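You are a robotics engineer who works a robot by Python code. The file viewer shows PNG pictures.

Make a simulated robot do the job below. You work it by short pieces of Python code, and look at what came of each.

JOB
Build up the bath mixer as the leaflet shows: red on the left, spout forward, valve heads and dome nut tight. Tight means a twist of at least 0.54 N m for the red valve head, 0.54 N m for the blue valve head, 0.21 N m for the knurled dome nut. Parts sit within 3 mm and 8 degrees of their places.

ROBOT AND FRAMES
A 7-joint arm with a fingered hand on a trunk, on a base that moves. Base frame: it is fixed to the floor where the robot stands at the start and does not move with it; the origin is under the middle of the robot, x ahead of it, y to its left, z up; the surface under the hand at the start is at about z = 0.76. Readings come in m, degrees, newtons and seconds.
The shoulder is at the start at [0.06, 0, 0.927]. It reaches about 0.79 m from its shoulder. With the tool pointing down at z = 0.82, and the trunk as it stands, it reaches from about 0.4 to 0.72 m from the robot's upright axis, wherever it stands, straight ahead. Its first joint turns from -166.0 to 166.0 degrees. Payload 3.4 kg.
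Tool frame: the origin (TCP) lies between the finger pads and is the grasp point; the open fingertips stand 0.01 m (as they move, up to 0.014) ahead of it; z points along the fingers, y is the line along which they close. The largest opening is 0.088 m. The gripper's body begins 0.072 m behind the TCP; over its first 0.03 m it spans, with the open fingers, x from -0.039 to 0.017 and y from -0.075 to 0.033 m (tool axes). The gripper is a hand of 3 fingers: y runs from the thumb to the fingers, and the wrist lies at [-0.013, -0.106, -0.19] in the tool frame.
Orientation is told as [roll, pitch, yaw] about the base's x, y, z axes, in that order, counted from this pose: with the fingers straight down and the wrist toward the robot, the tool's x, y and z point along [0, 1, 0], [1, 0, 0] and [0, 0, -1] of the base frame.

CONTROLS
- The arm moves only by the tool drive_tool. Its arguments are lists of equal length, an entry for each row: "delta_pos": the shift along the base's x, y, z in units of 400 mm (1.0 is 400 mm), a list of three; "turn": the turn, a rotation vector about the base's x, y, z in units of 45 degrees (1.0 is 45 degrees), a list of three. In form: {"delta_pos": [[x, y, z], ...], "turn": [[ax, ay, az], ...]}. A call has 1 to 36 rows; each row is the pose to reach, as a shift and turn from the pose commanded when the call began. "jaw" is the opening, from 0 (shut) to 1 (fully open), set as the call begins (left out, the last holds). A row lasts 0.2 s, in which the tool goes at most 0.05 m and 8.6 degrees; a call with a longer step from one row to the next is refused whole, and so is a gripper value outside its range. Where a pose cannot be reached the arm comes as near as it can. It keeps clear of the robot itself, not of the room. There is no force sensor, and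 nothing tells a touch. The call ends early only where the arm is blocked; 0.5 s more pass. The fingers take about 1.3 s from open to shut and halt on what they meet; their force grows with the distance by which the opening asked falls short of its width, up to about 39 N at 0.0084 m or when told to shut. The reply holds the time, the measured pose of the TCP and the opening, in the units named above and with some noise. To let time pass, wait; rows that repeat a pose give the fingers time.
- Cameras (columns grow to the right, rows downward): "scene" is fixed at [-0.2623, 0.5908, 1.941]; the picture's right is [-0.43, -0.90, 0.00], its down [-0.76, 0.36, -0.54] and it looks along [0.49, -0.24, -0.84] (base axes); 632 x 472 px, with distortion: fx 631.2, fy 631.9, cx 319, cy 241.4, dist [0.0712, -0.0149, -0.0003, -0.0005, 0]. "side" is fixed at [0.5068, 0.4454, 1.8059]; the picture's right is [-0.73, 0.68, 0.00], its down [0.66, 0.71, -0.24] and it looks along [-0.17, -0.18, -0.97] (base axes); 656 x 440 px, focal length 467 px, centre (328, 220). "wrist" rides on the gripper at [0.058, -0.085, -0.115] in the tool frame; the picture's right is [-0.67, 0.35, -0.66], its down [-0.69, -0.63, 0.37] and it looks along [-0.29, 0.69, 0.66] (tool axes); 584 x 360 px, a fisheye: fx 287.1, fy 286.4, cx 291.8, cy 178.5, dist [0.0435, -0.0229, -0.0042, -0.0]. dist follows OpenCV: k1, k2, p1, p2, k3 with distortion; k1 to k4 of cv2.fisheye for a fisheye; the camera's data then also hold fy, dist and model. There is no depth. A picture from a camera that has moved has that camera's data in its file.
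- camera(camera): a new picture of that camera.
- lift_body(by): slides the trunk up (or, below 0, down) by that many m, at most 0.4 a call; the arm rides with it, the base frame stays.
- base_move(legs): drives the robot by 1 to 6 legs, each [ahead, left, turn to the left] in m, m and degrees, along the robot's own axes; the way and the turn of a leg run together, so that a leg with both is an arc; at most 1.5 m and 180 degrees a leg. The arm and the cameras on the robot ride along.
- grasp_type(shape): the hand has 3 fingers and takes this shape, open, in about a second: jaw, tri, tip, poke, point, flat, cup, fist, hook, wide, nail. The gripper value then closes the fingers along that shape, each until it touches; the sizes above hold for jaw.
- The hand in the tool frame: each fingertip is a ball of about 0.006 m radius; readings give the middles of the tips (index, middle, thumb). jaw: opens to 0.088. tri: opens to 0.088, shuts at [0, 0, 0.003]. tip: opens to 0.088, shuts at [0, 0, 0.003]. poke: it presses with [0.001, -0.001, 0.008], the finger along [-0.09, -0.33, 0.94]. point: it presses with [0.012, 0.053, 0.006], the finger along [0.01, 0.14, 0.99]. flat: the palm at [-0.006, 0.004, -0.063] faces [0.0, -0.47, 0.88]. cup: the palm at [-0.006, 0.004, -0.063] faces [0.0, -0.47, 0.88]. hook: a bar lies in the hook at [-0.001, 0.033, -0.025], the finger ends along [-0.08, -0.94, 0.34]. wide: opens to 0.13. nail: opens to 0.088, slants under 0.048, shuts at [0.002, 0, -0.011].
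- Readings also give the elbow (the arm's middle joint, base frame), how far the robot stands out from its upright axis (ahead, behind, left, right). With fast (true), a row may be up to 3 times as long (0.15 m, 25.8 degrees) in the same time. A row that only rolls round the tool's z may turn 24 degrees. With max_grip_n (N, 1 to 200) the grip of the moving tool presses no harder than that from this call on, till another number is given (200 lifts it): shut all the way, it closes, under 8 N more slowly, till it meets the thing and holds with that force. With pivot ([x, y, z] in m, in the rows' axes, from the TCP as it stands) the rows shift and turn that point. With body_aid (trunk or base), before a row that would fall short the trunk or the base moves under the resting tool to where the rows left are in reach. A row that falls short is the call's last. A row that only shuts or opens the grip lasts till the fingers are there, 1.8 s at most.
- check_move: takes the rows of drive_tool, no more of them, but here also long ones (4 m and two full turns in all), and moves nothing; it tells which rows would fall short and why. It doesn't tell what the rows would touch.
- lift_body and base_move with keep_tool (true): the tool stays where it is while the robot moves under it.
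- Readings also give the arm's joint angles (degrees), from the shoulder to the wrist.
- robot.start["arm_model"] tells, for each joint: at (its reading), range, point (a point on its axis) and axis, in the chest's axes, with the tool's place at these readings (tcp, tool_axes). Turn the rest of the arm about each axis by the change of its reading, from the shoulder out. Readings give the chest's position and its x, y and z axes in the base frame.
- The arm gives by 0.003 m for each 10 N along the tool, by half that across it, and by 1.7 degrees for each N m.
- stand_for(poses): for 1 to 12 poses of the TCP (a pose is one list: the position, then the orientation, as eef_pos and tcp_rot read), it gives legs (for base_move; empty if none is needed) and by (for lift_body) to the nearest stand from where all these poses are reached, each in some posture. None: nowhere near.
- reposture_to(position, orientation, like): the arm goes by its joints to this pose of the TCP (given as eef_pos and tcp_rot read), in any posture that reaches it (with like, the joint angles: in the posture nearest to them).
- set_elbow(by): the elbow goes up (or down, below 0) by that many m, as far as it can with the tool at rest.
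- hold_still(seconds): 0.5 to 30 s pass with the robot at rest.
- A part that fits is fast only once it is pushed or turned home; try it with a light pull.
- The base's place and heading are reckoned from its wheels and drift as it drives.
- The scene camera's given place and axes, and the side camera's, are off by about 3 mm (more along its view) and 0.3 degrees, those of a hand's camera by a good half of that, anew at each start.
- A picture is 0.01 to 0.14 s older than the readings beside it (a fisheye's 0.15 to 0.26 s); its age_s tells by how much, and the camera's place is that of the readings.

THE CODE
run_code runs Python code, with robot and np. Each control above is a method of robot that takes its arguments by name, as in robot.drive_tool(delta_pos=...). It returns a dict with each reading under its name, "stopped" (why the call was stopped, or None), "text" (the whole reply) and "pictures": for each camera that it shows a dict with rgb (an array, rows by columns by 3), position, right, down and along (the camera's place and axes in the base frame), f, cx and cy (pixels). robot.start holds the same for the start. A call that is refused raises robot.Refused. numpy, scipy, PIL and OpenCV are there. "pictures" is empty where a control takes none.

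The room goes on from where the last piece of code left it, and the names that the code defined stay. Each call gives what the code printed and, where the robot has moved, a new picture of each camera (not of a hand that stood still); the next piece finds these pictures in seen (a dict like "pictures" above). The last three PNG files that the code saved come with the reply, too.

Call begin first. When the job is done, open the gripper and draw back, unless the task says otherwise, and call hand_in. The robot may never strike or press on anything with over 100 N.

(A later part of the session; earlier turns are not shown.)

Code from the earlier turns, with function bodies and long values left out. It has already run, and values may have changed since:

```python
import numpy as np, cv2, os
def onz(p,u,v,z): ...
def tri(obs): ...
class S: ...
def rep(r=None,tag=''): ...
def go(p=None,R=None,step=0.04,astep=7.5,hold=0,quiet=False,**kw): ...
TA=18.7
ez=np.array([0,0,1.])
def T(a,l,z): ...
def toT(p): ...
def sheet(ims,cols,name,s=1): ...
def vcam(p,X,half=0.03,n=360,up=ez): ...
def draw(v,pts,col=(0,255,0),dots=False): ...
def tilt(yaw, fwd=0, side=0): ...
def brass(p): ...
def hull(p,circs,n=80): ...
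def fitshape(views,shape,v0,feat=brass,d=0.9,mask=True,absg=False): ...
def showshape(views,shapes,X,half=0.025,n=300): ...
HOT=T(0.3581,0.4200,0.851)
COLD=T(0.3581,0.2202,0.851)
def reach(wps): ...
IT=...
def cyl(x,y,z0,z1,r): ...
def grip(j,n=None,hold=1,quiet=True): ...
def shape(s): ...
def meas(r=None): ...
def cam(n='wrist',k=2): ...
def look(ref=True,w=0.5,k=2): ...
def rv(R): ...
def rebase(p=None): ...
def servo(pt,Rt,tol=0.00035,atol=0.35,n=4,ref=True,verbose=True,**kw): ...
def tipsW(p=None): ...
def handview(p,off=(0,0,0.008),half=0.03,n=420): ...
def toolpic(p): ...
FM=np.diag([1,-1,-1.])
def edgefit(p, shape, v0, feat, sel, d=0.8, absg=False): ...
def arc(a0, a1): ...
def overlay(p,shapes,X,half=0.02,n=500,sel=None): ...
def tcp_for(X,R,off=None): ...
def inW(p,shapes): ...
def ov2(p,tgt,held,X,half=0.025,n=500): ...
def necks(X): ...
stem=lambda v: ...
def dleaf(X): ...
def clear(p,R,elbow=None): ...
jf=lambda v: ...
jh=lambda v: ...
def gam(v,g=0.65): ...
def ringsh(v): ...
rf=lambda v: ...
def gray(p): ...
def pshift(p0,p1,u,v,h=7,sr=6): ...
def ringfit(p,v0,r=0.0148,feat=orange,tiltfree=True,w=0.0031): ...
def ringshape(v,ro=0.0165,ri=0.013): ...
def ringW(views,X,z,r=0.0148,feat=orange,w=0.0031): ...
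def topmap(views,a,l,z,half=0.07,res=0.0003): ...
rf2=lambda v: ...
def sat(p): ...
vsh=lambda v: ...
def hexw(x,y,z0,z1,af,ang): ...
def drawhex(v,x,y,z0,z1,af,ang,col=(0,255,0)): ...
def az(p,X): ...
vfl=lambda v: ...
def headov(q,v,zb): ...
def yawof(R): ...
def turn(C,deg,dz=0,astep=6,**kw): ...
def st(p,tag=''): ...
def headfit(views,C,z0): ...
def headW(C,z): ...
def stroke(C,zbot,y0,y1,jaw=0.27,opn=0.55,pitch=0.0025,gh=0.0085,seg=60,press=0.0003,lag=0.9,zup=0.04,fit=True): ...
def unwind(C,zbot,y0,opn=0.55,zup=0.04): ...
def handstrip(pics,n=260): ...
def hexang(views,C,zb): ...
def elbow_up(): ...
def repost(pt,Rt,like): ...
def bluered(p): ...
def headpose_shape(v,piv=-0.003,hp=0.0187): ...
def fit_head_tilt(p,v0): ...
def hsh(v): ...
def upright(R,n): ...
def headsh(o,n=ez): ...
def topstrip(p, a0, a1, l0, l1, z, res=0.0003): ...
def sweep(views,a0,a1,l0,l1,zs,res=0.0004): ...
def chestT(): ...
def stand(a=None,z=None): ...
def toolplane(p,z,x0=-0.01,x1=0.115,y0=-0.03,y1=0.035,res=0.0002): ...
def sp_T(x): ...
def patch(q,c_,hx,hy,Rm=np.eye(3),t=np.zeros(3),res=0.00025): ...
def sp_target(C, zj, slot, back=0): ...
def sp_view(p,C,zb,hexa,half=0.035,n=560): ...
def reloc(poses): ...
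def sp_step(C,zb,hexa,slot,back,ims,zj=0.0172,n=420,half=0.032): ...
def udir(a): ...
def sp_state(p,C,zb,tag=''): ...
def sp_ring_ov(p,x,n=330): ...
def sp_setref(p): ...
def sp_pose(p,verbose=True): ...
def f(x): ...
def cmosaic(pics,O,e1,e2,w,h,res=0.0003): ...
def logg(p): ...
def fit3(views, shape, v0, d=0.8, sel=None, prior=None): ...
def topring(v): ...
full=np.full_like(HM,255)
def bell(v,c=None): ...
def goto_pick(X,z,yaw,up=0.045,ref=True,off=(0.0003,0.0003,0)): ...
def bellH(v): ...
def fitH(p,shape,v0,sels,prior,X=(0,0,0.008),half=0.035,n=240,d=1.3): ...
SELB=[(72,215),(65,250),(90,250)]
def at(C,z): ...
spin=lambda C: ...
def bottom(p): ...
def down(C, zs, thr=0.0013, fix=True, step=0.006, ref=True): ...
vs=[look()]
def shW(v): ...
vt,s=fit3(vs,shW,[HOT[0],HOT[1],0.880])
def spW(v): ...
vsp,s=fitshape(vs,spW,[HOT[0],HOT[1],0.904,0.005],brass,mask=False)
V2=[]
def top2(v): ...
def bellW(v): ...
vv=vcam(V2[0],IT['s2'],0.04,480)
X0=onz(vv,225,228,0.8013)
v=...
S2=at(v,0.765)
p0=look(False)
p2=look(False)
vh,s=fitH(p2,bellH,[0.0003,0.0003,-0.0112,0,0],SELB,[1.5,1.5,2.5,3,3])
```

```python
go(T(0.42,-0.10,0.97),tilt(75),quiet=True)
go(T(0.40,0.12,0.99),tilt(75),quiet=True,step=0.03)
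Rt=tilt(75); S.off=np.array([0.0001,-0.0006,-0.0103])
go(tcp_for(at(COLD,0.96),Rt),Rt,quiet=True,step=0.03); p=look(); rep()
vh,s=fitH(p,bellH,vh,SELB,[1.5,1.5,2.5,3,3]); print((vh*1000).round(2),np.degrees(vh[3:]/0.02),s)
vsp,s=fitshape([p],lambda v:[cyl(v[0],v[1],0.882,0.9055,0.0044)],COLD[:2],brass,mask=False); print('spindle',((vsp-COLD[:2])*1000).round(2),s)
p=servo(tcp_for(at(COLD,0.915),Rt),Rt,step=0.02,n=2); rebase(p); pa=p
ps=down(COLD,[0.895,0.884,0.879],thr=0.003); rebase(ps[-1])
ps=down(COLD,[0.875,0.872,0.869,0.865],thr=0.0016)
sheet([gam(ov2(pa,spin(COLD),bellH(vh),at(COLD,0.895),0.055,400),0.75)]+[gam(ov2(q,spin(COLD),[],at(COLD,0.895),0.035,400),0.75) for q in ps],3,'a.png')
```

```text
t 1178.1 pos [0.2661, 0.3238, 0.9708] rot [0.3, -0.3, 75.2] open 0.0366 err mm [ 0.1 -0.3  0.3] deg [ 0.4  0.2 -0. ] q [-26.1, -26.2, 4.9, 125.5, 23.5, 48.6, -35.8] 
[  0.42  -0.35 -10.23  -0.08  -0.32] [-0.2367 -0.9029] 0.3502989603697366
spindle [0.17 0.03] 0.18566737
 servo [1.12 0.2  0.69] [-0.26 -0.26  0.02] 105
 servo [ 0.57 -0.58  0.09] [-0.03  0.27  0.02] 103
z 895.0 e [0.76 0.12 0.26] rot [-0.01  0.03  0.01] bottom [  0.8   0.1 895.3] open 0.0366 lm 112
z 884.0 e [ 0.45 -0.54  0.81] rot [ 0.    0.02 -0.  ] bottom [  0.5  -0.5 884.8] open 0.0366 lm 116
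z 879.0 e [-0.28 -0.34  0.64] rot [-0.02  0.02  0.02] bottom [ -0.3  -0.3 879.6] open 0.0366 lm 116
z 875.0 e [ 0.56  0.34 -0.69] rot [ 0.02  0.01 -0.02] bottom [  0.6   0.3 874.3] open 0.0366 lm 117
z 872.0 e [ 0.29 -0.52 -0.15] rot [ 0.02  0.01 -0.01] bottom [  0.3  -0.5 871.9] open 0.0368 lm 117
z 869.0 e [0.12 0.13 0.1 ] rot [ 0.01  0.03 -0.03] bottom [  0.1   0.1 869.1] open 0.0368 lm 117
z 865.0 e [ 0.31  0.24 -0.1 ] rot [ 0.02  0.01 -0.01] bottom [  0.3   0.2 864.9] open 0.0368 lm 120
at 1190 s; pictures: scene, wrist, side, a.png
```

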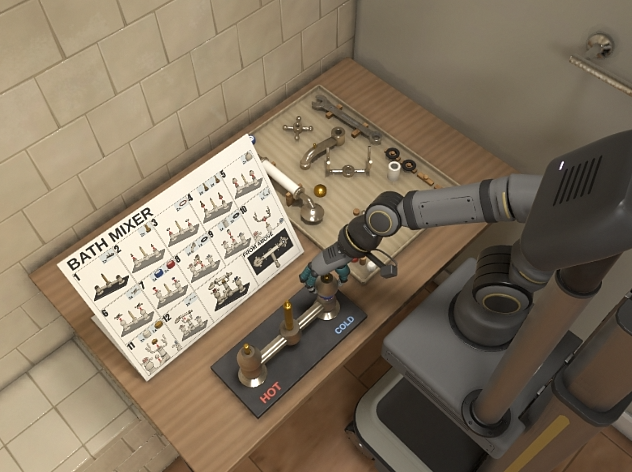

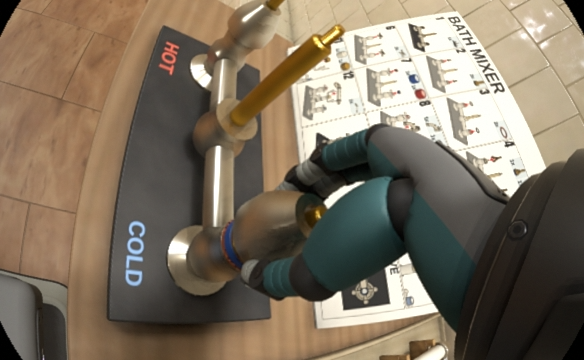

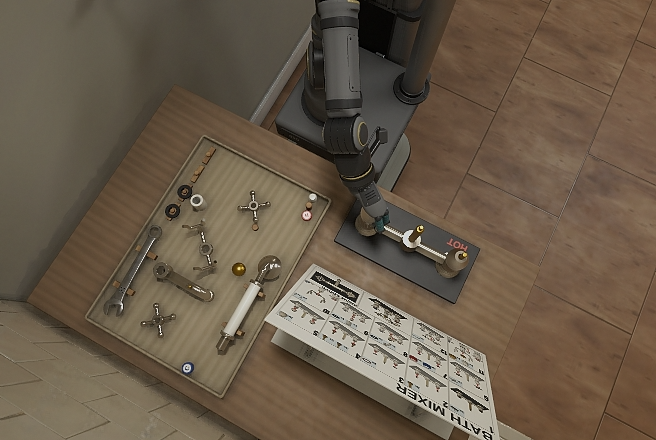

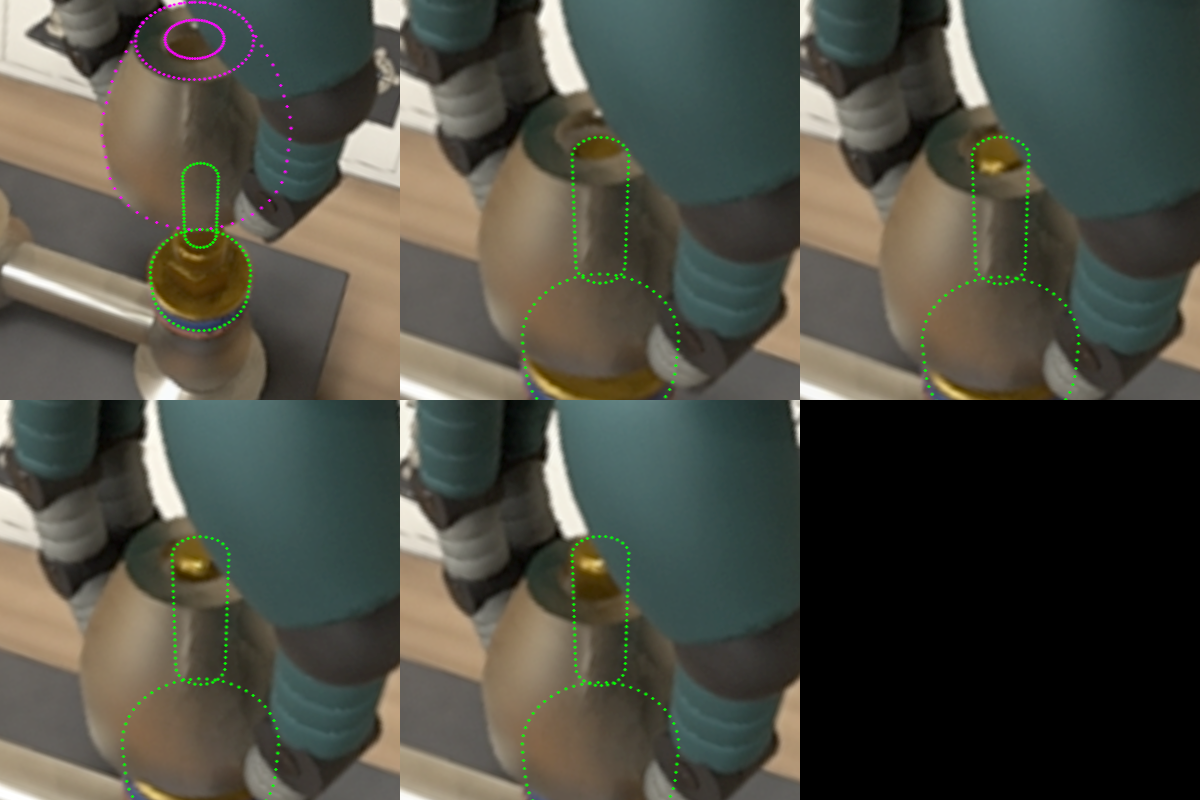

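```python
ps=down(COLD,[0.855,0.848,0.844,0.841,0.838],thr=0.004)
go(at(S.p,tcp_for(at(COLD,0.8435),S.R)[2]),quiet=True); grip(0.65,hold=2)
go(S.p+[0,0,0.075],step=0.015,quiet=True); vs=[look()]
go(R=tilt(110),quiet=True); vs.append(look())
go(R=tilt(40),quiet=True); vs.append(look())
for q in vs: q['mask']=full
vt,s=fit3(vs,shW,[COLD[0],COLD[1],0.880]); print((vt-at(COLD,0))*1000,s)
vsp,s=fitshape(vs,spW,[COLD[0],COLD[1],0.904,0.005],brass,mask=False); print('spindle',((vsp[:3]-at(COLD,0))*1000).round(2),vsp[3],s); SPC=vsp
sheet([gam(q,0.75) for q in showshape(vs,shW(vt),at(COLD,0.875),0.04,500)],3,'a.png')
```

```text
z 855.0 e [-0.57  0.57 -0.31] rot [ 0.02  0.02 -0.  ] bottom [ -0.6   0.6 854.7] open 0.0357 lm 119
z 848.0 e [ 0.14 -1.09 -0.51] rot [-0.    0.01 -0.02] bottom [  0.1  -1.1 847.5] open 0.0367 lm 125
z 844.0 e [-0.36 -0.51  0.83] rot [ 0.01  0.   -0.02] bottom [ -0.4  -0.5 844.8] open 0.0369 lm 123
z 841.0 e [-0.1  -0.29  3.07] rot [ 0.11 -0.03 -0.04] bottom [ -0.1  -0.3 844.1] open 0.0375 lm 124
z 838.0 e [0.14 0.1  4.71] rot [ 0.23 -0.15 -0.05] bottom [  0.2   0.1 842.7] open 0.038 lm 124
contact
[ -0.603   -0.6142 880.9045] 0.5016348
spindle [ -0.08  -0.08 905.64] 0.004393988816786144 0.20387141
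at 1205 s; pictures: scene, wrist, side, a.png
```

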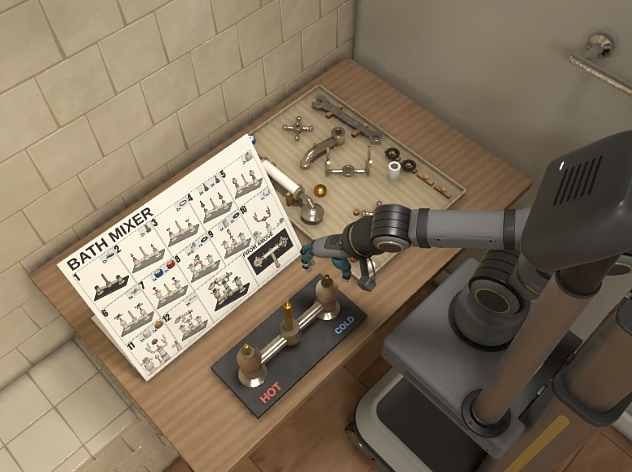

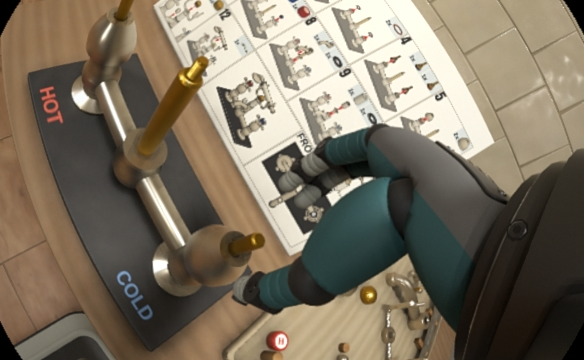

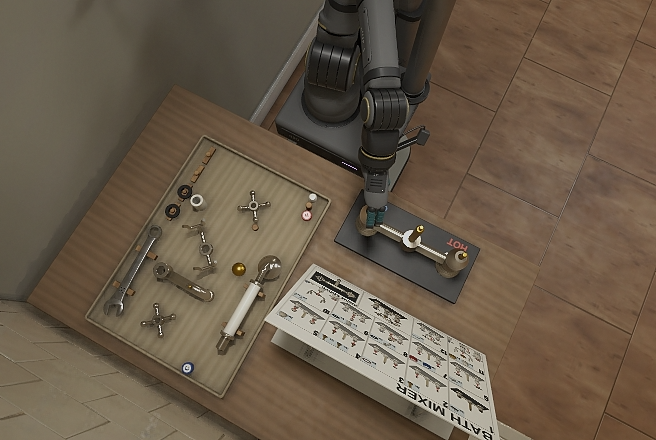

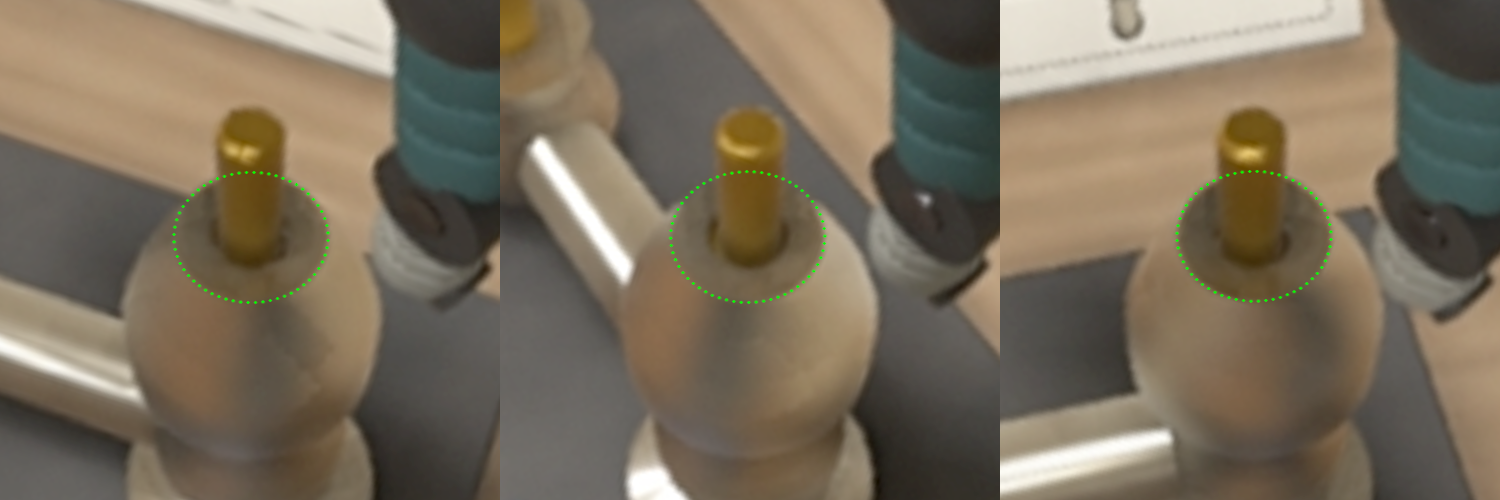

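```python
go(S.p+[0,0,0.05],tilt(60),quiet=True)
go(T(0.44,0.03,0.95),tilt(75),quiet=True)
V3=[]
for w in [(T(0.444,-0.03,0.84),tilt(125)),(T(0.444,-0.03,0.83),tilt(45)),(T(0.444,-0.03,0.825),tilt(87))]:
    print(reach([w])[0])
    go(*w,quiet=True); V3.append(look()); print(V3[-1]['nlm'],S.last['joint angles'],S.last['elbow']); V3[-1]['mask']=full
sheet([gam(vcam(p,IT['h1'],0.05,530),0.7) for p in V3],3,'a.png')
```

```text
True
3 [-24.0, 24.8, -50.9, 105.1, 43.9, 91.3, -147.3] [0.2283, 0.1045, 1.1574]
True
0 [-30.4, -14.9, -48.0, 138.7, 32.0, 28.4, -70.9] [0.1039, -0.0144, 1.1866]
True
47 [-37.1, 14.4, -65.4, 122.1, 54.2, 69.9, -124.9] [0.1807, 0.0858, 1.1765]
at 1217 s; pictures: scene, wrist, side, a.png
```

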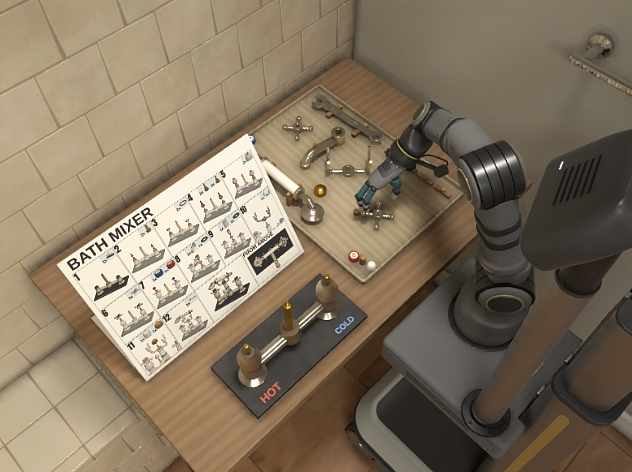

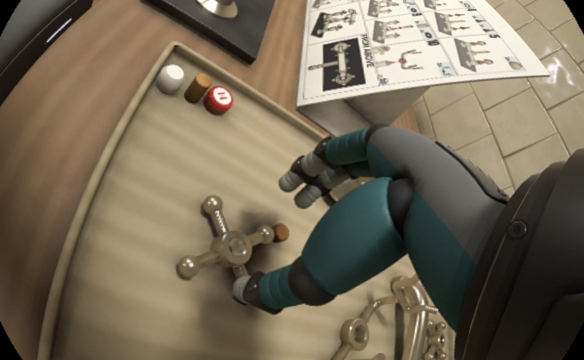

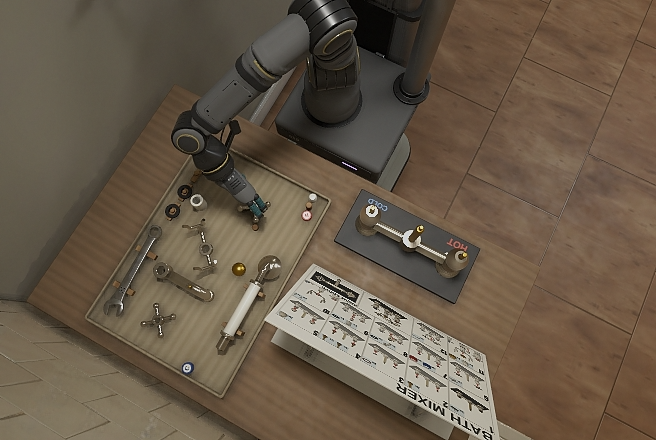

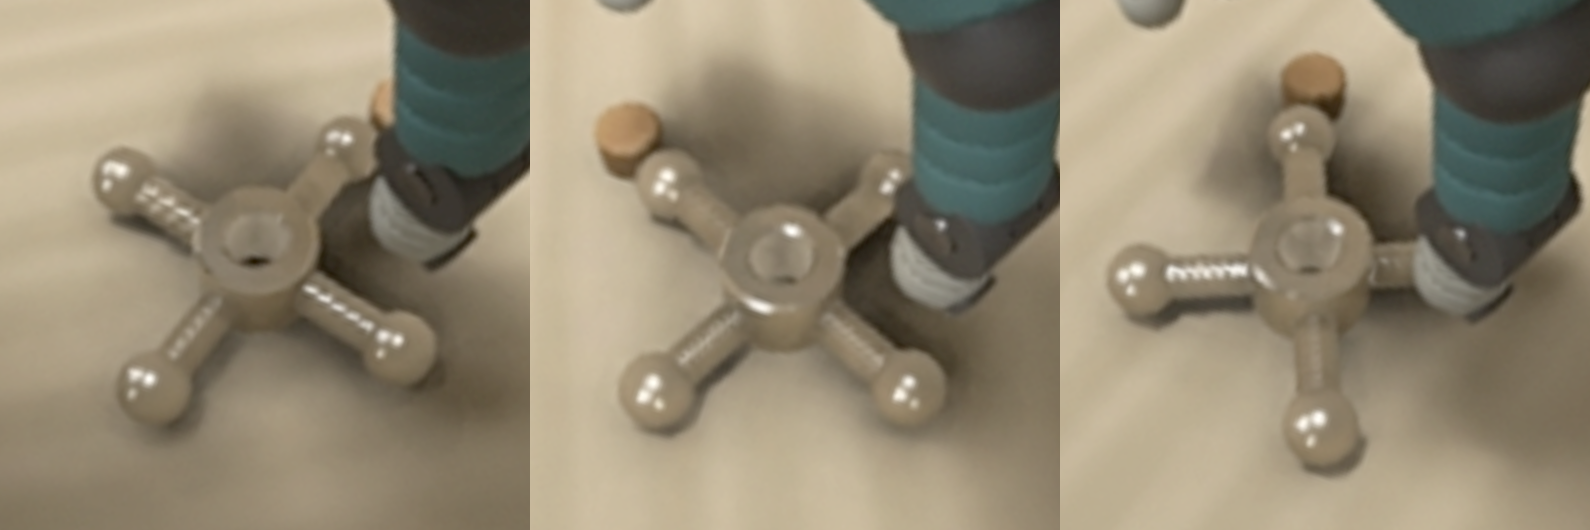

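```python
_hull=hull if '_hull' not in globals() else _hull
def hull(p,circs,n=80):
    cs=[]
    for c_ in circs:
        if len(c_)>2 and c_[2] is None:
            d=np.array(c_[0],float)-p['position']; cs.append((c_[0],c_[1],d/np.linalg.norm(d)))
        else: cs.append(c_)
    return _hull(p,cs,n)
def inW(p,shapes):
    tp,tR=p['tool']; M=tR@FM
    return [[(tp+M@np.array(c[0]),c[1],(None if len(c)>2 and c[2] is None else M@(np.array(c[2]) if len(c)>2 else ez))) for c in cs] for cs in shapes]
def hfull(v):
    x,y,an,L,zb,rb,zt,rh,ri=v; a0=an/0.034
    return [[((x+L*np.cos(a0+k*np.pi/2),y+L*np.sin(a0+k*np.pi/2),zb),rb,None)] for k in range(4)]+[[((x,y,zt),rh)],[((x,y,zt),ri)],cyl(x,y,0.765,zt,rh)]
vv=[vcam(p,IT['h1'],0.05,530) for p in V3]
X0,r_=tri([(vv[0],258,240),(vv[1],783-530,255),(vv[2],1310-1060,245)]); print(X0,r_)
B0,r_=tri([(vv[0],153,385),(vv[2],1141-1060,280)]); print(B0,r_)
B0,r_=tri([(vv[1],657-530,391),(vv[2],1141-1060,280)]); print(B0,r_)
v,s=fit3(V3,hfull,[X0[0],X0[1],np.radians(23+TA)*0.034,0.034,0.772,0.0065,X0[2],0.011,0.0058]); print((v*1000).round(2),np.degrees(v[2]/0.034)-TA,toT(at(v,0)),s); H1=v
sheet([gam(q,0.7) for q in showshape(V3,hfull(v),IT['h1'],0.05,530)],3,'a.png')
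```

```text
[0.4295 0.1152 0.7806] [0.19, 0.23, 0.26]
[0.4044 0.097  0.7994] [19.46, 19.46]
[0.4022 0.1329 0.7729] [0.12, 0.12]
[429.16 115.34  28.97  31.01 772.64   3.23 780.16  11.63   5.72] 30.12703193412261 [ 0.4435 -0.0283  0.    ] 0.4411717
at 1217 s; pictures: a.png
```

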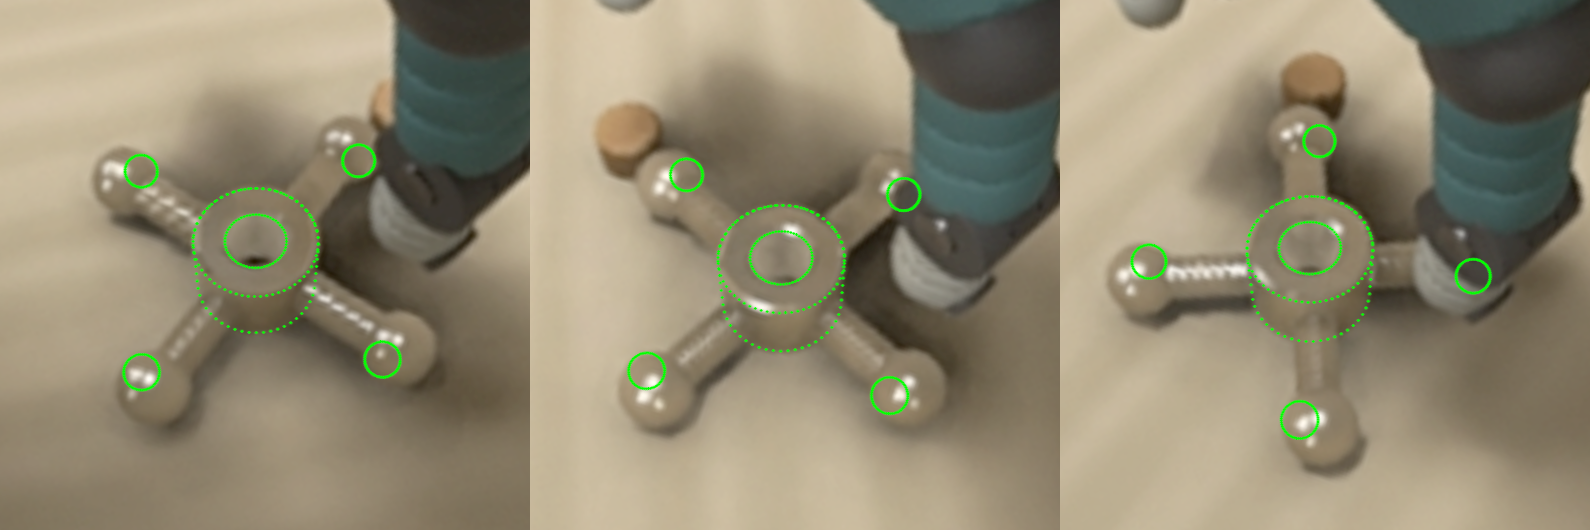

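```python
v,s=fit3(V3,hfull,[v[0],v[1],np.radians(56.9)*0.034,0.0322,0.7729,0.0065,0.7803,0.0115,0.0056]); print((v*1000).round(2),np.degrees(v[2]/0.034)-TA,toT(at(v,0)),s); H1=v
sheet([gam(q,0.7) for q in showshape(V3,hfull(v),IT['h1'],0.05,530)],3,'a.png')
sheet([gam(vcam(p,np.array([v[0],v[1],0.778]),0.016,530),0.7) for p in V3],3,'b.png')
```

```text
[429.16 115.38  33.06  31.98 772.36   6.68 780.14  11.65   5.72] 37.00699788607625 [ 0.4435 -0.0283  0.    ] 0.5026806
at 1217 s; pictures: a.png, b.png
```

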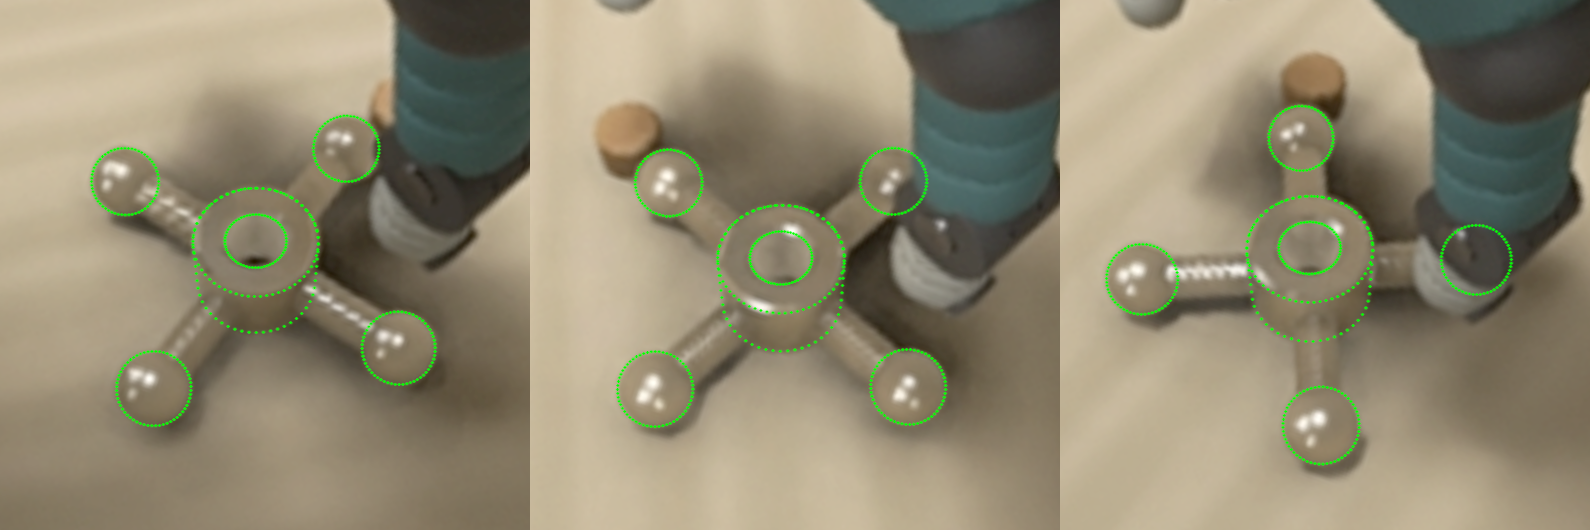

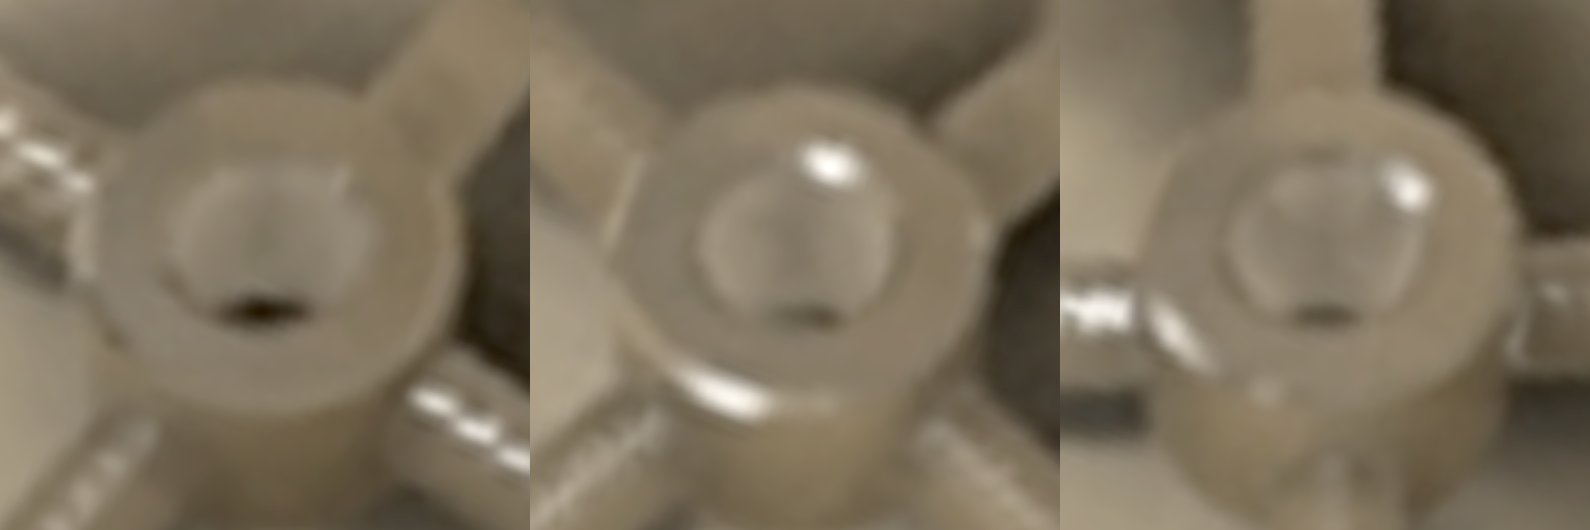

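```python
go(S.p+[0,0,0.02],quiet=True); shape('tip'); grip(0.40,hold=2); print(S.last['fingertips'],S.last['opening'])
ya=np.degrees(H1[2]/0.034)+45; print(ya)
R=tilt(ya); g=np.array([H1[0],H1[1],0.7757])
p=servo(g+[0,0,0.022],R,n=3,step=0.012); print(S.last['joint angles'])
def hmodel(x,y,z,a0,n=ez):
    n=np.array(n,float); n/=np.linalg.norm(n); o=np.array([x,y,z]); out=[]
    for k in range(4):
        u=udir(np.degrees(a0)+90*k); u=u-n*(u@n); out.append([(o+0.0074*n+0.032*u/np.linalg.norm(u),0.0066,None)])
    return out+[[(o+0.0151*n,0.0116,n)],[(o+0.0151*n,0.0057,n)],[(o,0.0116,n),(o+0.0151*n,0.0116,n)]]
v=gam(overlay(p,hmodel(H1[0],H1[1],0.765,H1[2]/0.034),g+[0,0,0.01],0.05,700),0.7); draw(v,tipsW(p),(255,0,255),True)
sheet([v],1,'a.png')
```

```text
[[0.0002, 0.0232, 0.0038], [-0.0083, -0.0033, -0.04], [-0.0003, -0.0232, 0.0023]] 0.0346
100.70699788607624
 servo [-0.4  -0.46 -1.35] [ 0.32 -0.08 -0.07] 23
 servo [ 0.39 -0.23  1.31] [ 0.01 -0.06 -0.03] 22
 servo [-0.95  0.3  -0.21] [-0.23  0.14 -0.05] 21
[-28.5, 24.2, -57.3, 118.1, 56.5, 77.0, -139.6]
at 1224 s; pictures: scene, wrist, side, a.png
```

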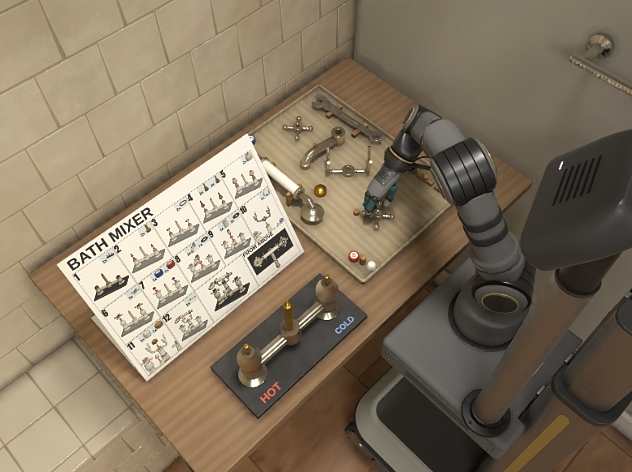

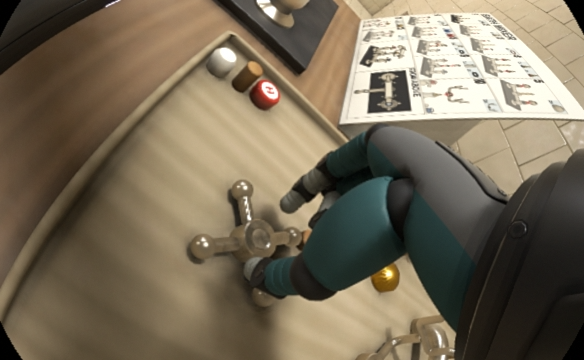

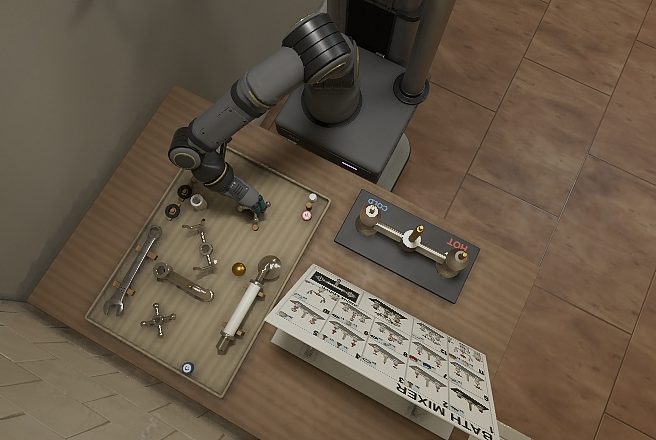

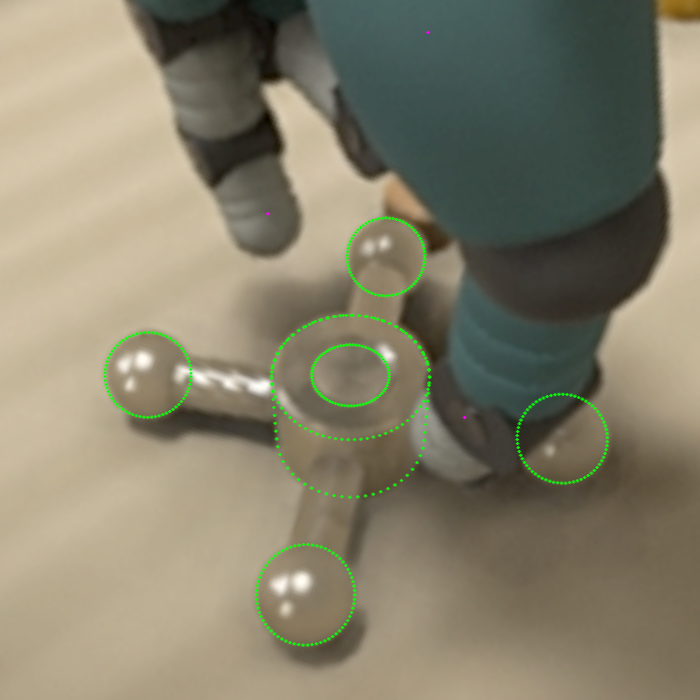

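```python
rebase(p); go(g+[0,0,0.008],R,quiet=True,step=0.006); p=look(); rebase(p); go(g,R,quiet=True,step=0.005); p=look(); print('at pick',((p['tool'][0]-g)*1000).round(2))
grip(0.16,25,hold=2); p0=look(); print(S.last['opening'],S.last['fingertips'],((p0['tool'][0]-g)*1000).round(2))
go(S.p+[0,0,0.012],step=0.005,quiet=True); p1=look(); print(S.last['opening'])
tp,tR=p0['tool']; o0=FM@tR.T@(np.array([H1[0],H1[1],0.765])-tp); print(o0*1000)
def handH(v): return hmodel(v[0],v[1],v[2],v[5]/0.032,(v[3],v[4],0.02))
vh0=np.r_[o0,0,0,np.radians(45)*0.032]
sheet([gam(q,0.7) for q in showshape([toolpic(p) for p in (p0,p1)],handH(vh0),np.array([0,0,0.0]),0.05,700)],2,'a.png')
```

```text
at pick [0.15 0.34 0.18]
0.0208 [[0.0018, 0.0138, 0.0023], [-0.0086, -0.003, -0.0471], [-0.0009, -0.0133, 0.0013]] [ 0.35 -0.03 -0.29]
0.0208
[  0.3685  -0.0804 -10.4126]
at 1230 s; pictures: scene, wrist, side, a.png
```

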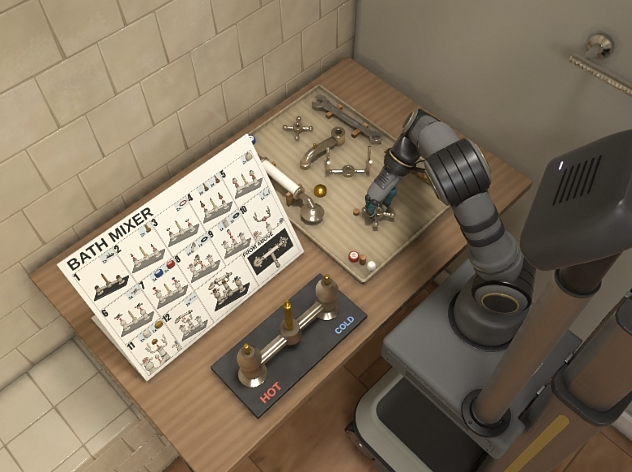

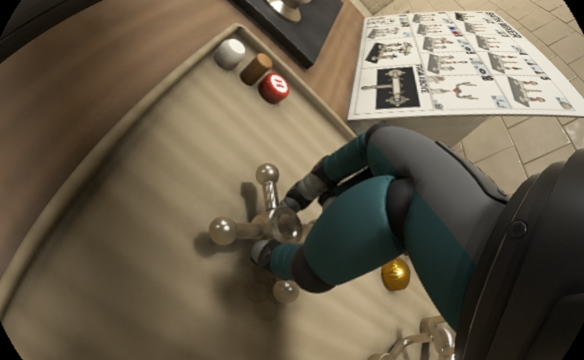

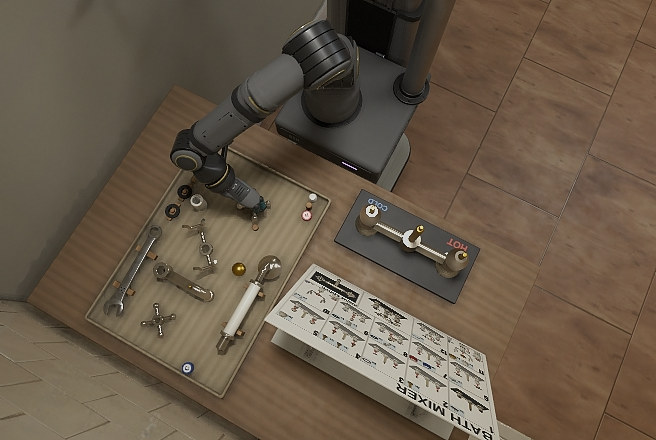

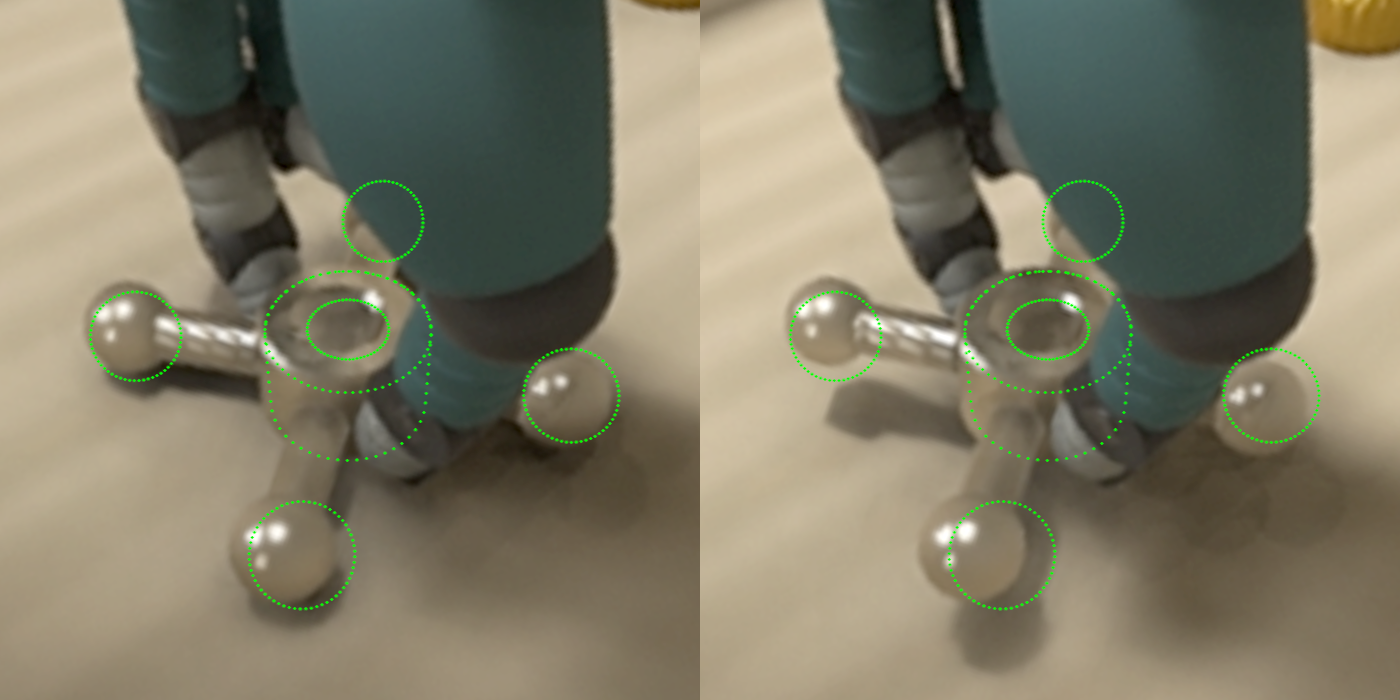

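```python
SELH=[(0,359.9),(330,170),(0,0.01),(40,350),(80,290),(30,330),(100,185)]
def fith(p,v0,show=True):
    q=vcam(toolpic(p),np.array([0,0,0.0]),0.05,350)
    sel=lambda P_,N,k:arc(*SELH[k])(P_,N,k)
    v,s=fit3([q],handH,v0,d=1.3,sel=sel,prior=[3,3,3,5,5,10])
    print('handle',(v[:3]*1000).round(2),'tilt',np.degrees(v[3:5]/0.02).round(1),'ang',np.degrees(v[5]/0.032).round(1),round(float(s),3)); return v
vh=fith(p1,vh0+np.array([0.0006,-0.0008,0,0,0,-0.0025]))
go(S.p+[0,0,0.06],step=0.015,quiet=True); p2=look(); print(S.last['opening'],S.last['fingertips']); vh2=fith(p2,vh)
sheet([gam(showshape([toolpic(p)],handH(v_),np.array([0,0,0.0]),0.05,700)[0],0.7) for p,v_ in ((p1,vh),(p2,vh2))],2,'a.png')
```

```text
handle [ 1.81 -0.78 -9.88] tilt [-1.8 -0.5] ang 40.9 0.345
0.0208 [[0.001, 0.0144, 0.002], [-0.0081, -0.0016, -0.0493], [0.0013, -0.015, 0.0016]]
handle [  1.64  -0.93 -10.01] tilt [-1.3 -0.6] ang 40.6 0.386
at 1231 s; pictures: scene, wrist, side, a.png
```

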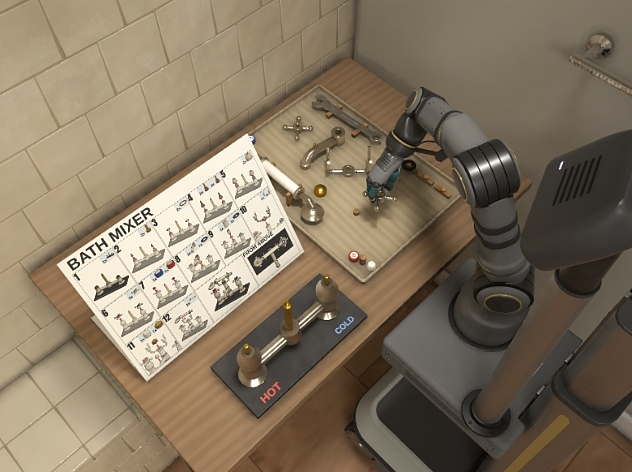

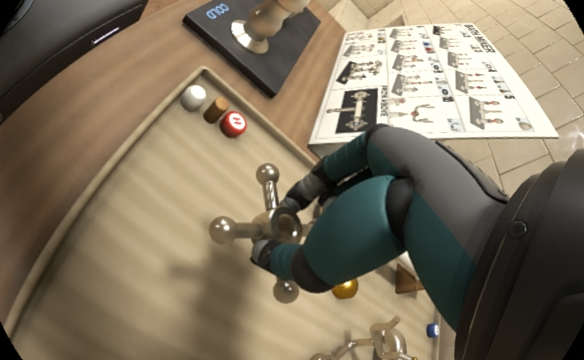

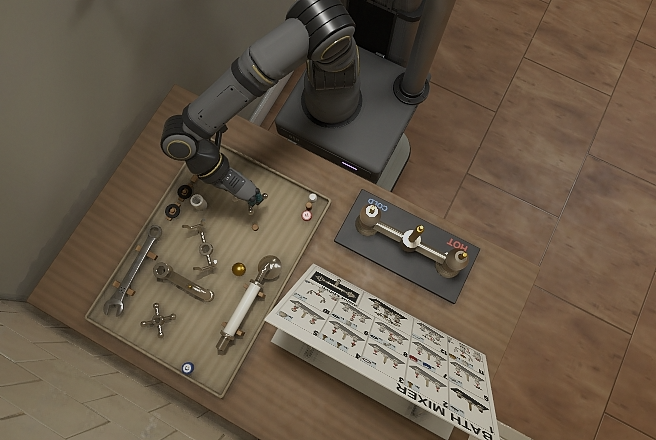

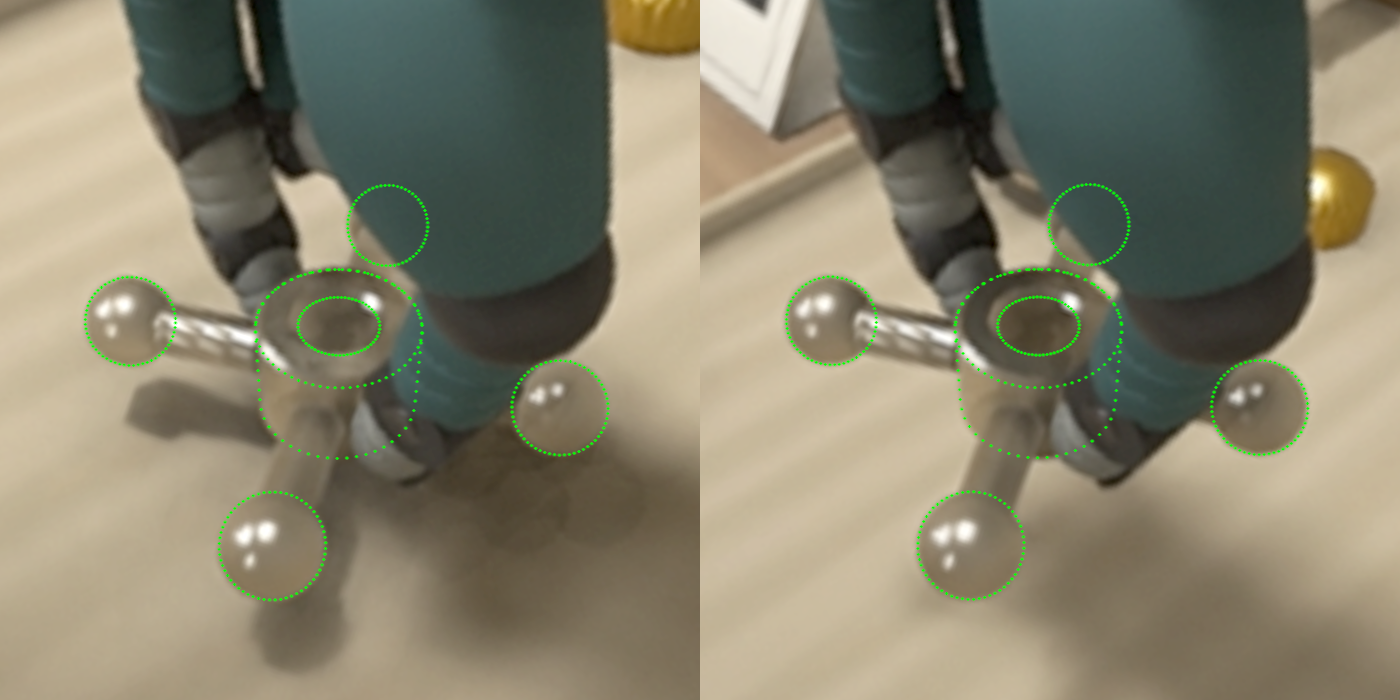

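```python
vh=vh2
def hpose(vh):
    S.off=np.array(vh[:3]); ya=(TA-np.degrees(vh[5]/0.032))%90
    return upright(tilt(ya),(vh[3],vh[4],0.02))
go(T(0.44,-0.02,0.97),tilt(80),quiet=True)
for w in [(T(0.38,0.22,1.0),tilt(68)),(T(0.3581,0.42,0.98),tilt(68))]: go(*w,quiet=True,step=0.03)
p=look(); vh=fith(p,vh); Rt=hpose(vh)
p=servo(tcp_for(at(HOT,0.922),Rt),Rt,step=0.02,n=2); vh=fith(p,vh); Rt=hpose(vh)
p=servo(tcp_for(at(HOT,0.909),Rt),Rt,step=0.006,n=3); vh=fith(p,vh)
spin=lambda C:[cyl(C[0],C[1],0.881,0.9055,0.0047),[(at(C,0.881),0.012)]]
sheet([gam(ov2(p,spin(HOT),handH(vh),at(HOT,0.905),0.045,800),0.75)],1,'a.png')
```

```text
handle [ 1.65 -1.06 -9.9 ] tilt [-1.1 -1.1] ang 38.0 0.42
 servo [ 0.66 -0.9   0.47] [-0.32  0.14  0.09] 25
 servo [-0.62  0.23  0.18] [ 0.19 -0.03  0.09] 25
handle [ 1.81 -1.04 -9.91] tilt [-1.9 -1. ] ang 38.4 0.385
 servo [-0.95  0.93  0.01] [ 0.06 -0.28 -0.25] 24
 servo [-0.21  0.22  0.87] [0.35 0.21 0.26] 26
 servo [-0.28 -0.38 -0.32] [-0.31  0.07  0.26] 25
handle [  0.87  -1.57 -10.17] tilt [-1.  -1.5] ang 34.6 0.383
at 1245 s; pictures: scene, wrist, side, a.png
```

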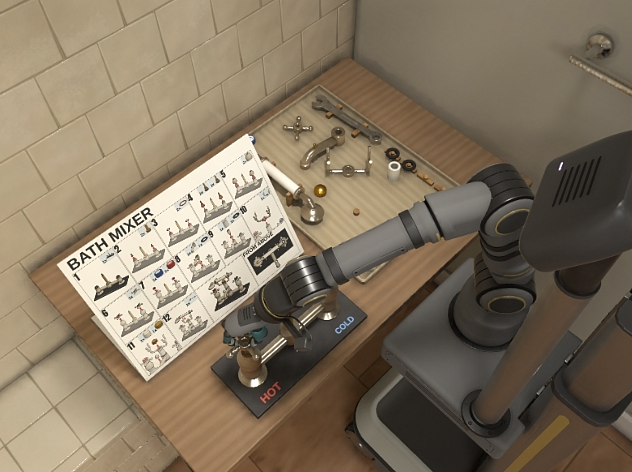

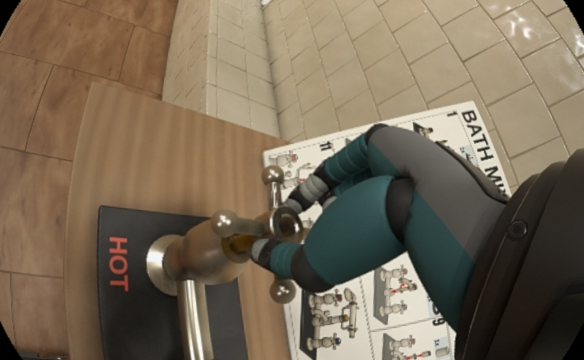

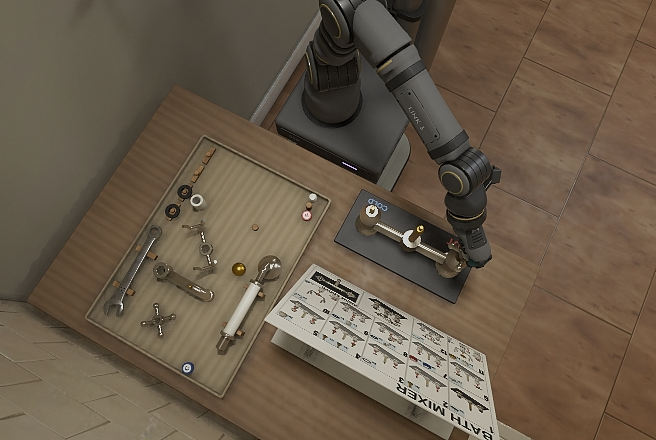

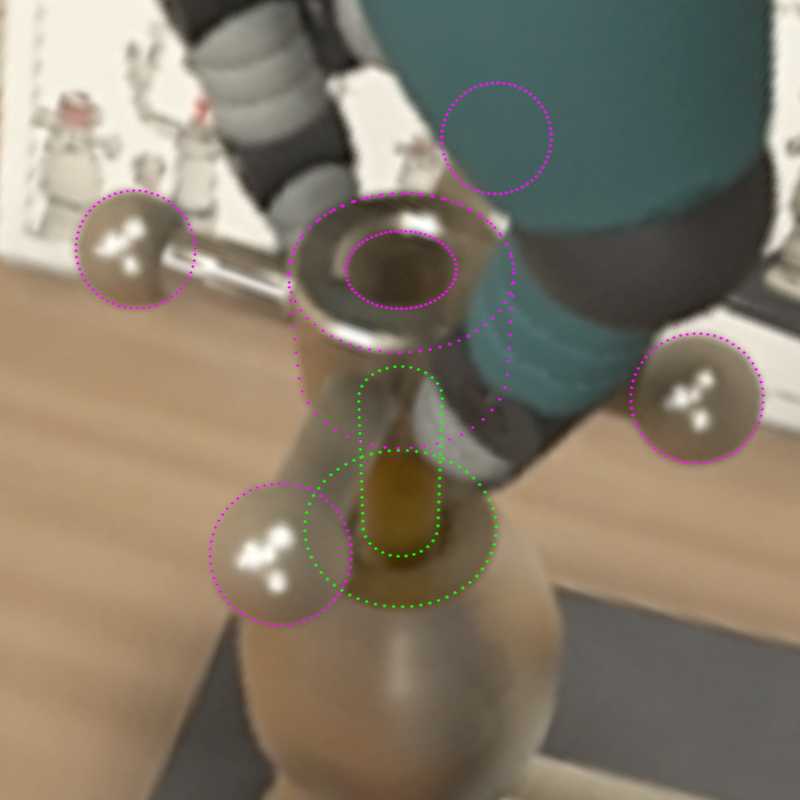

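```python
S.off=(np.array(vh[:3])+S.off)/2*0+np.array(vh[:3]); rebase(p)
Rt=hpose(vh); go(tcp_for(at(HOT,0.9085),Rt),Rt,quiet=True); p=look(); vh=fith(p,vh); S.off=np.array(vh[:3]); rebase(p); print((bottom(p)-at(HOT,0))*1000)
ps=down(HOT,[0.906,0.903,0.900,0.896],thr=0.0016,step=0.004)
vh=fith(ps[-1],vh)
sheet([gam(ov2(q,spin(HOT),[],at(HOT,0.905),0.04,400),0.75) for q in ps],4,'a.png')
```

```text
handle [ -1.15  -1.57 -10.61] tilt [ 3.1 -8.3] ang 39.5 0.288
[  1.2949  -0.6276 908.6395]
z 906.0 e [0.64 0.04 0.02] rot [0.02 0.08 0.  ] bottom [  0.6   0.  906. ] open 0.0202 lm 23
z 903.0 e [ 1.1  -0.71 -0.15] rot [ 0.09 -0.02 -0.05] bottom [  1.1  -0.7 902.8] open 0.0201 lm 22
z 900.0 e [ 0.59 -0.49  1.19] rot [ 0.13 -0.05 -0.07] bottom [  0.6  -0.5 901.2] open 0.0201 lm 22
z 896.0 e [ 0.89 -0.35  0.37] rot [ 0.08 -0.01 -0.1 ] bottom [  0.9  -0.3 896.4] open 0.0201 lm 21
handle [ -1.01  -1.73 -10.96] tilt [ 2.7 -7.1] ang 42.7 0.302
at 1250 s; pictures: scene, wrist, side, a.png
```

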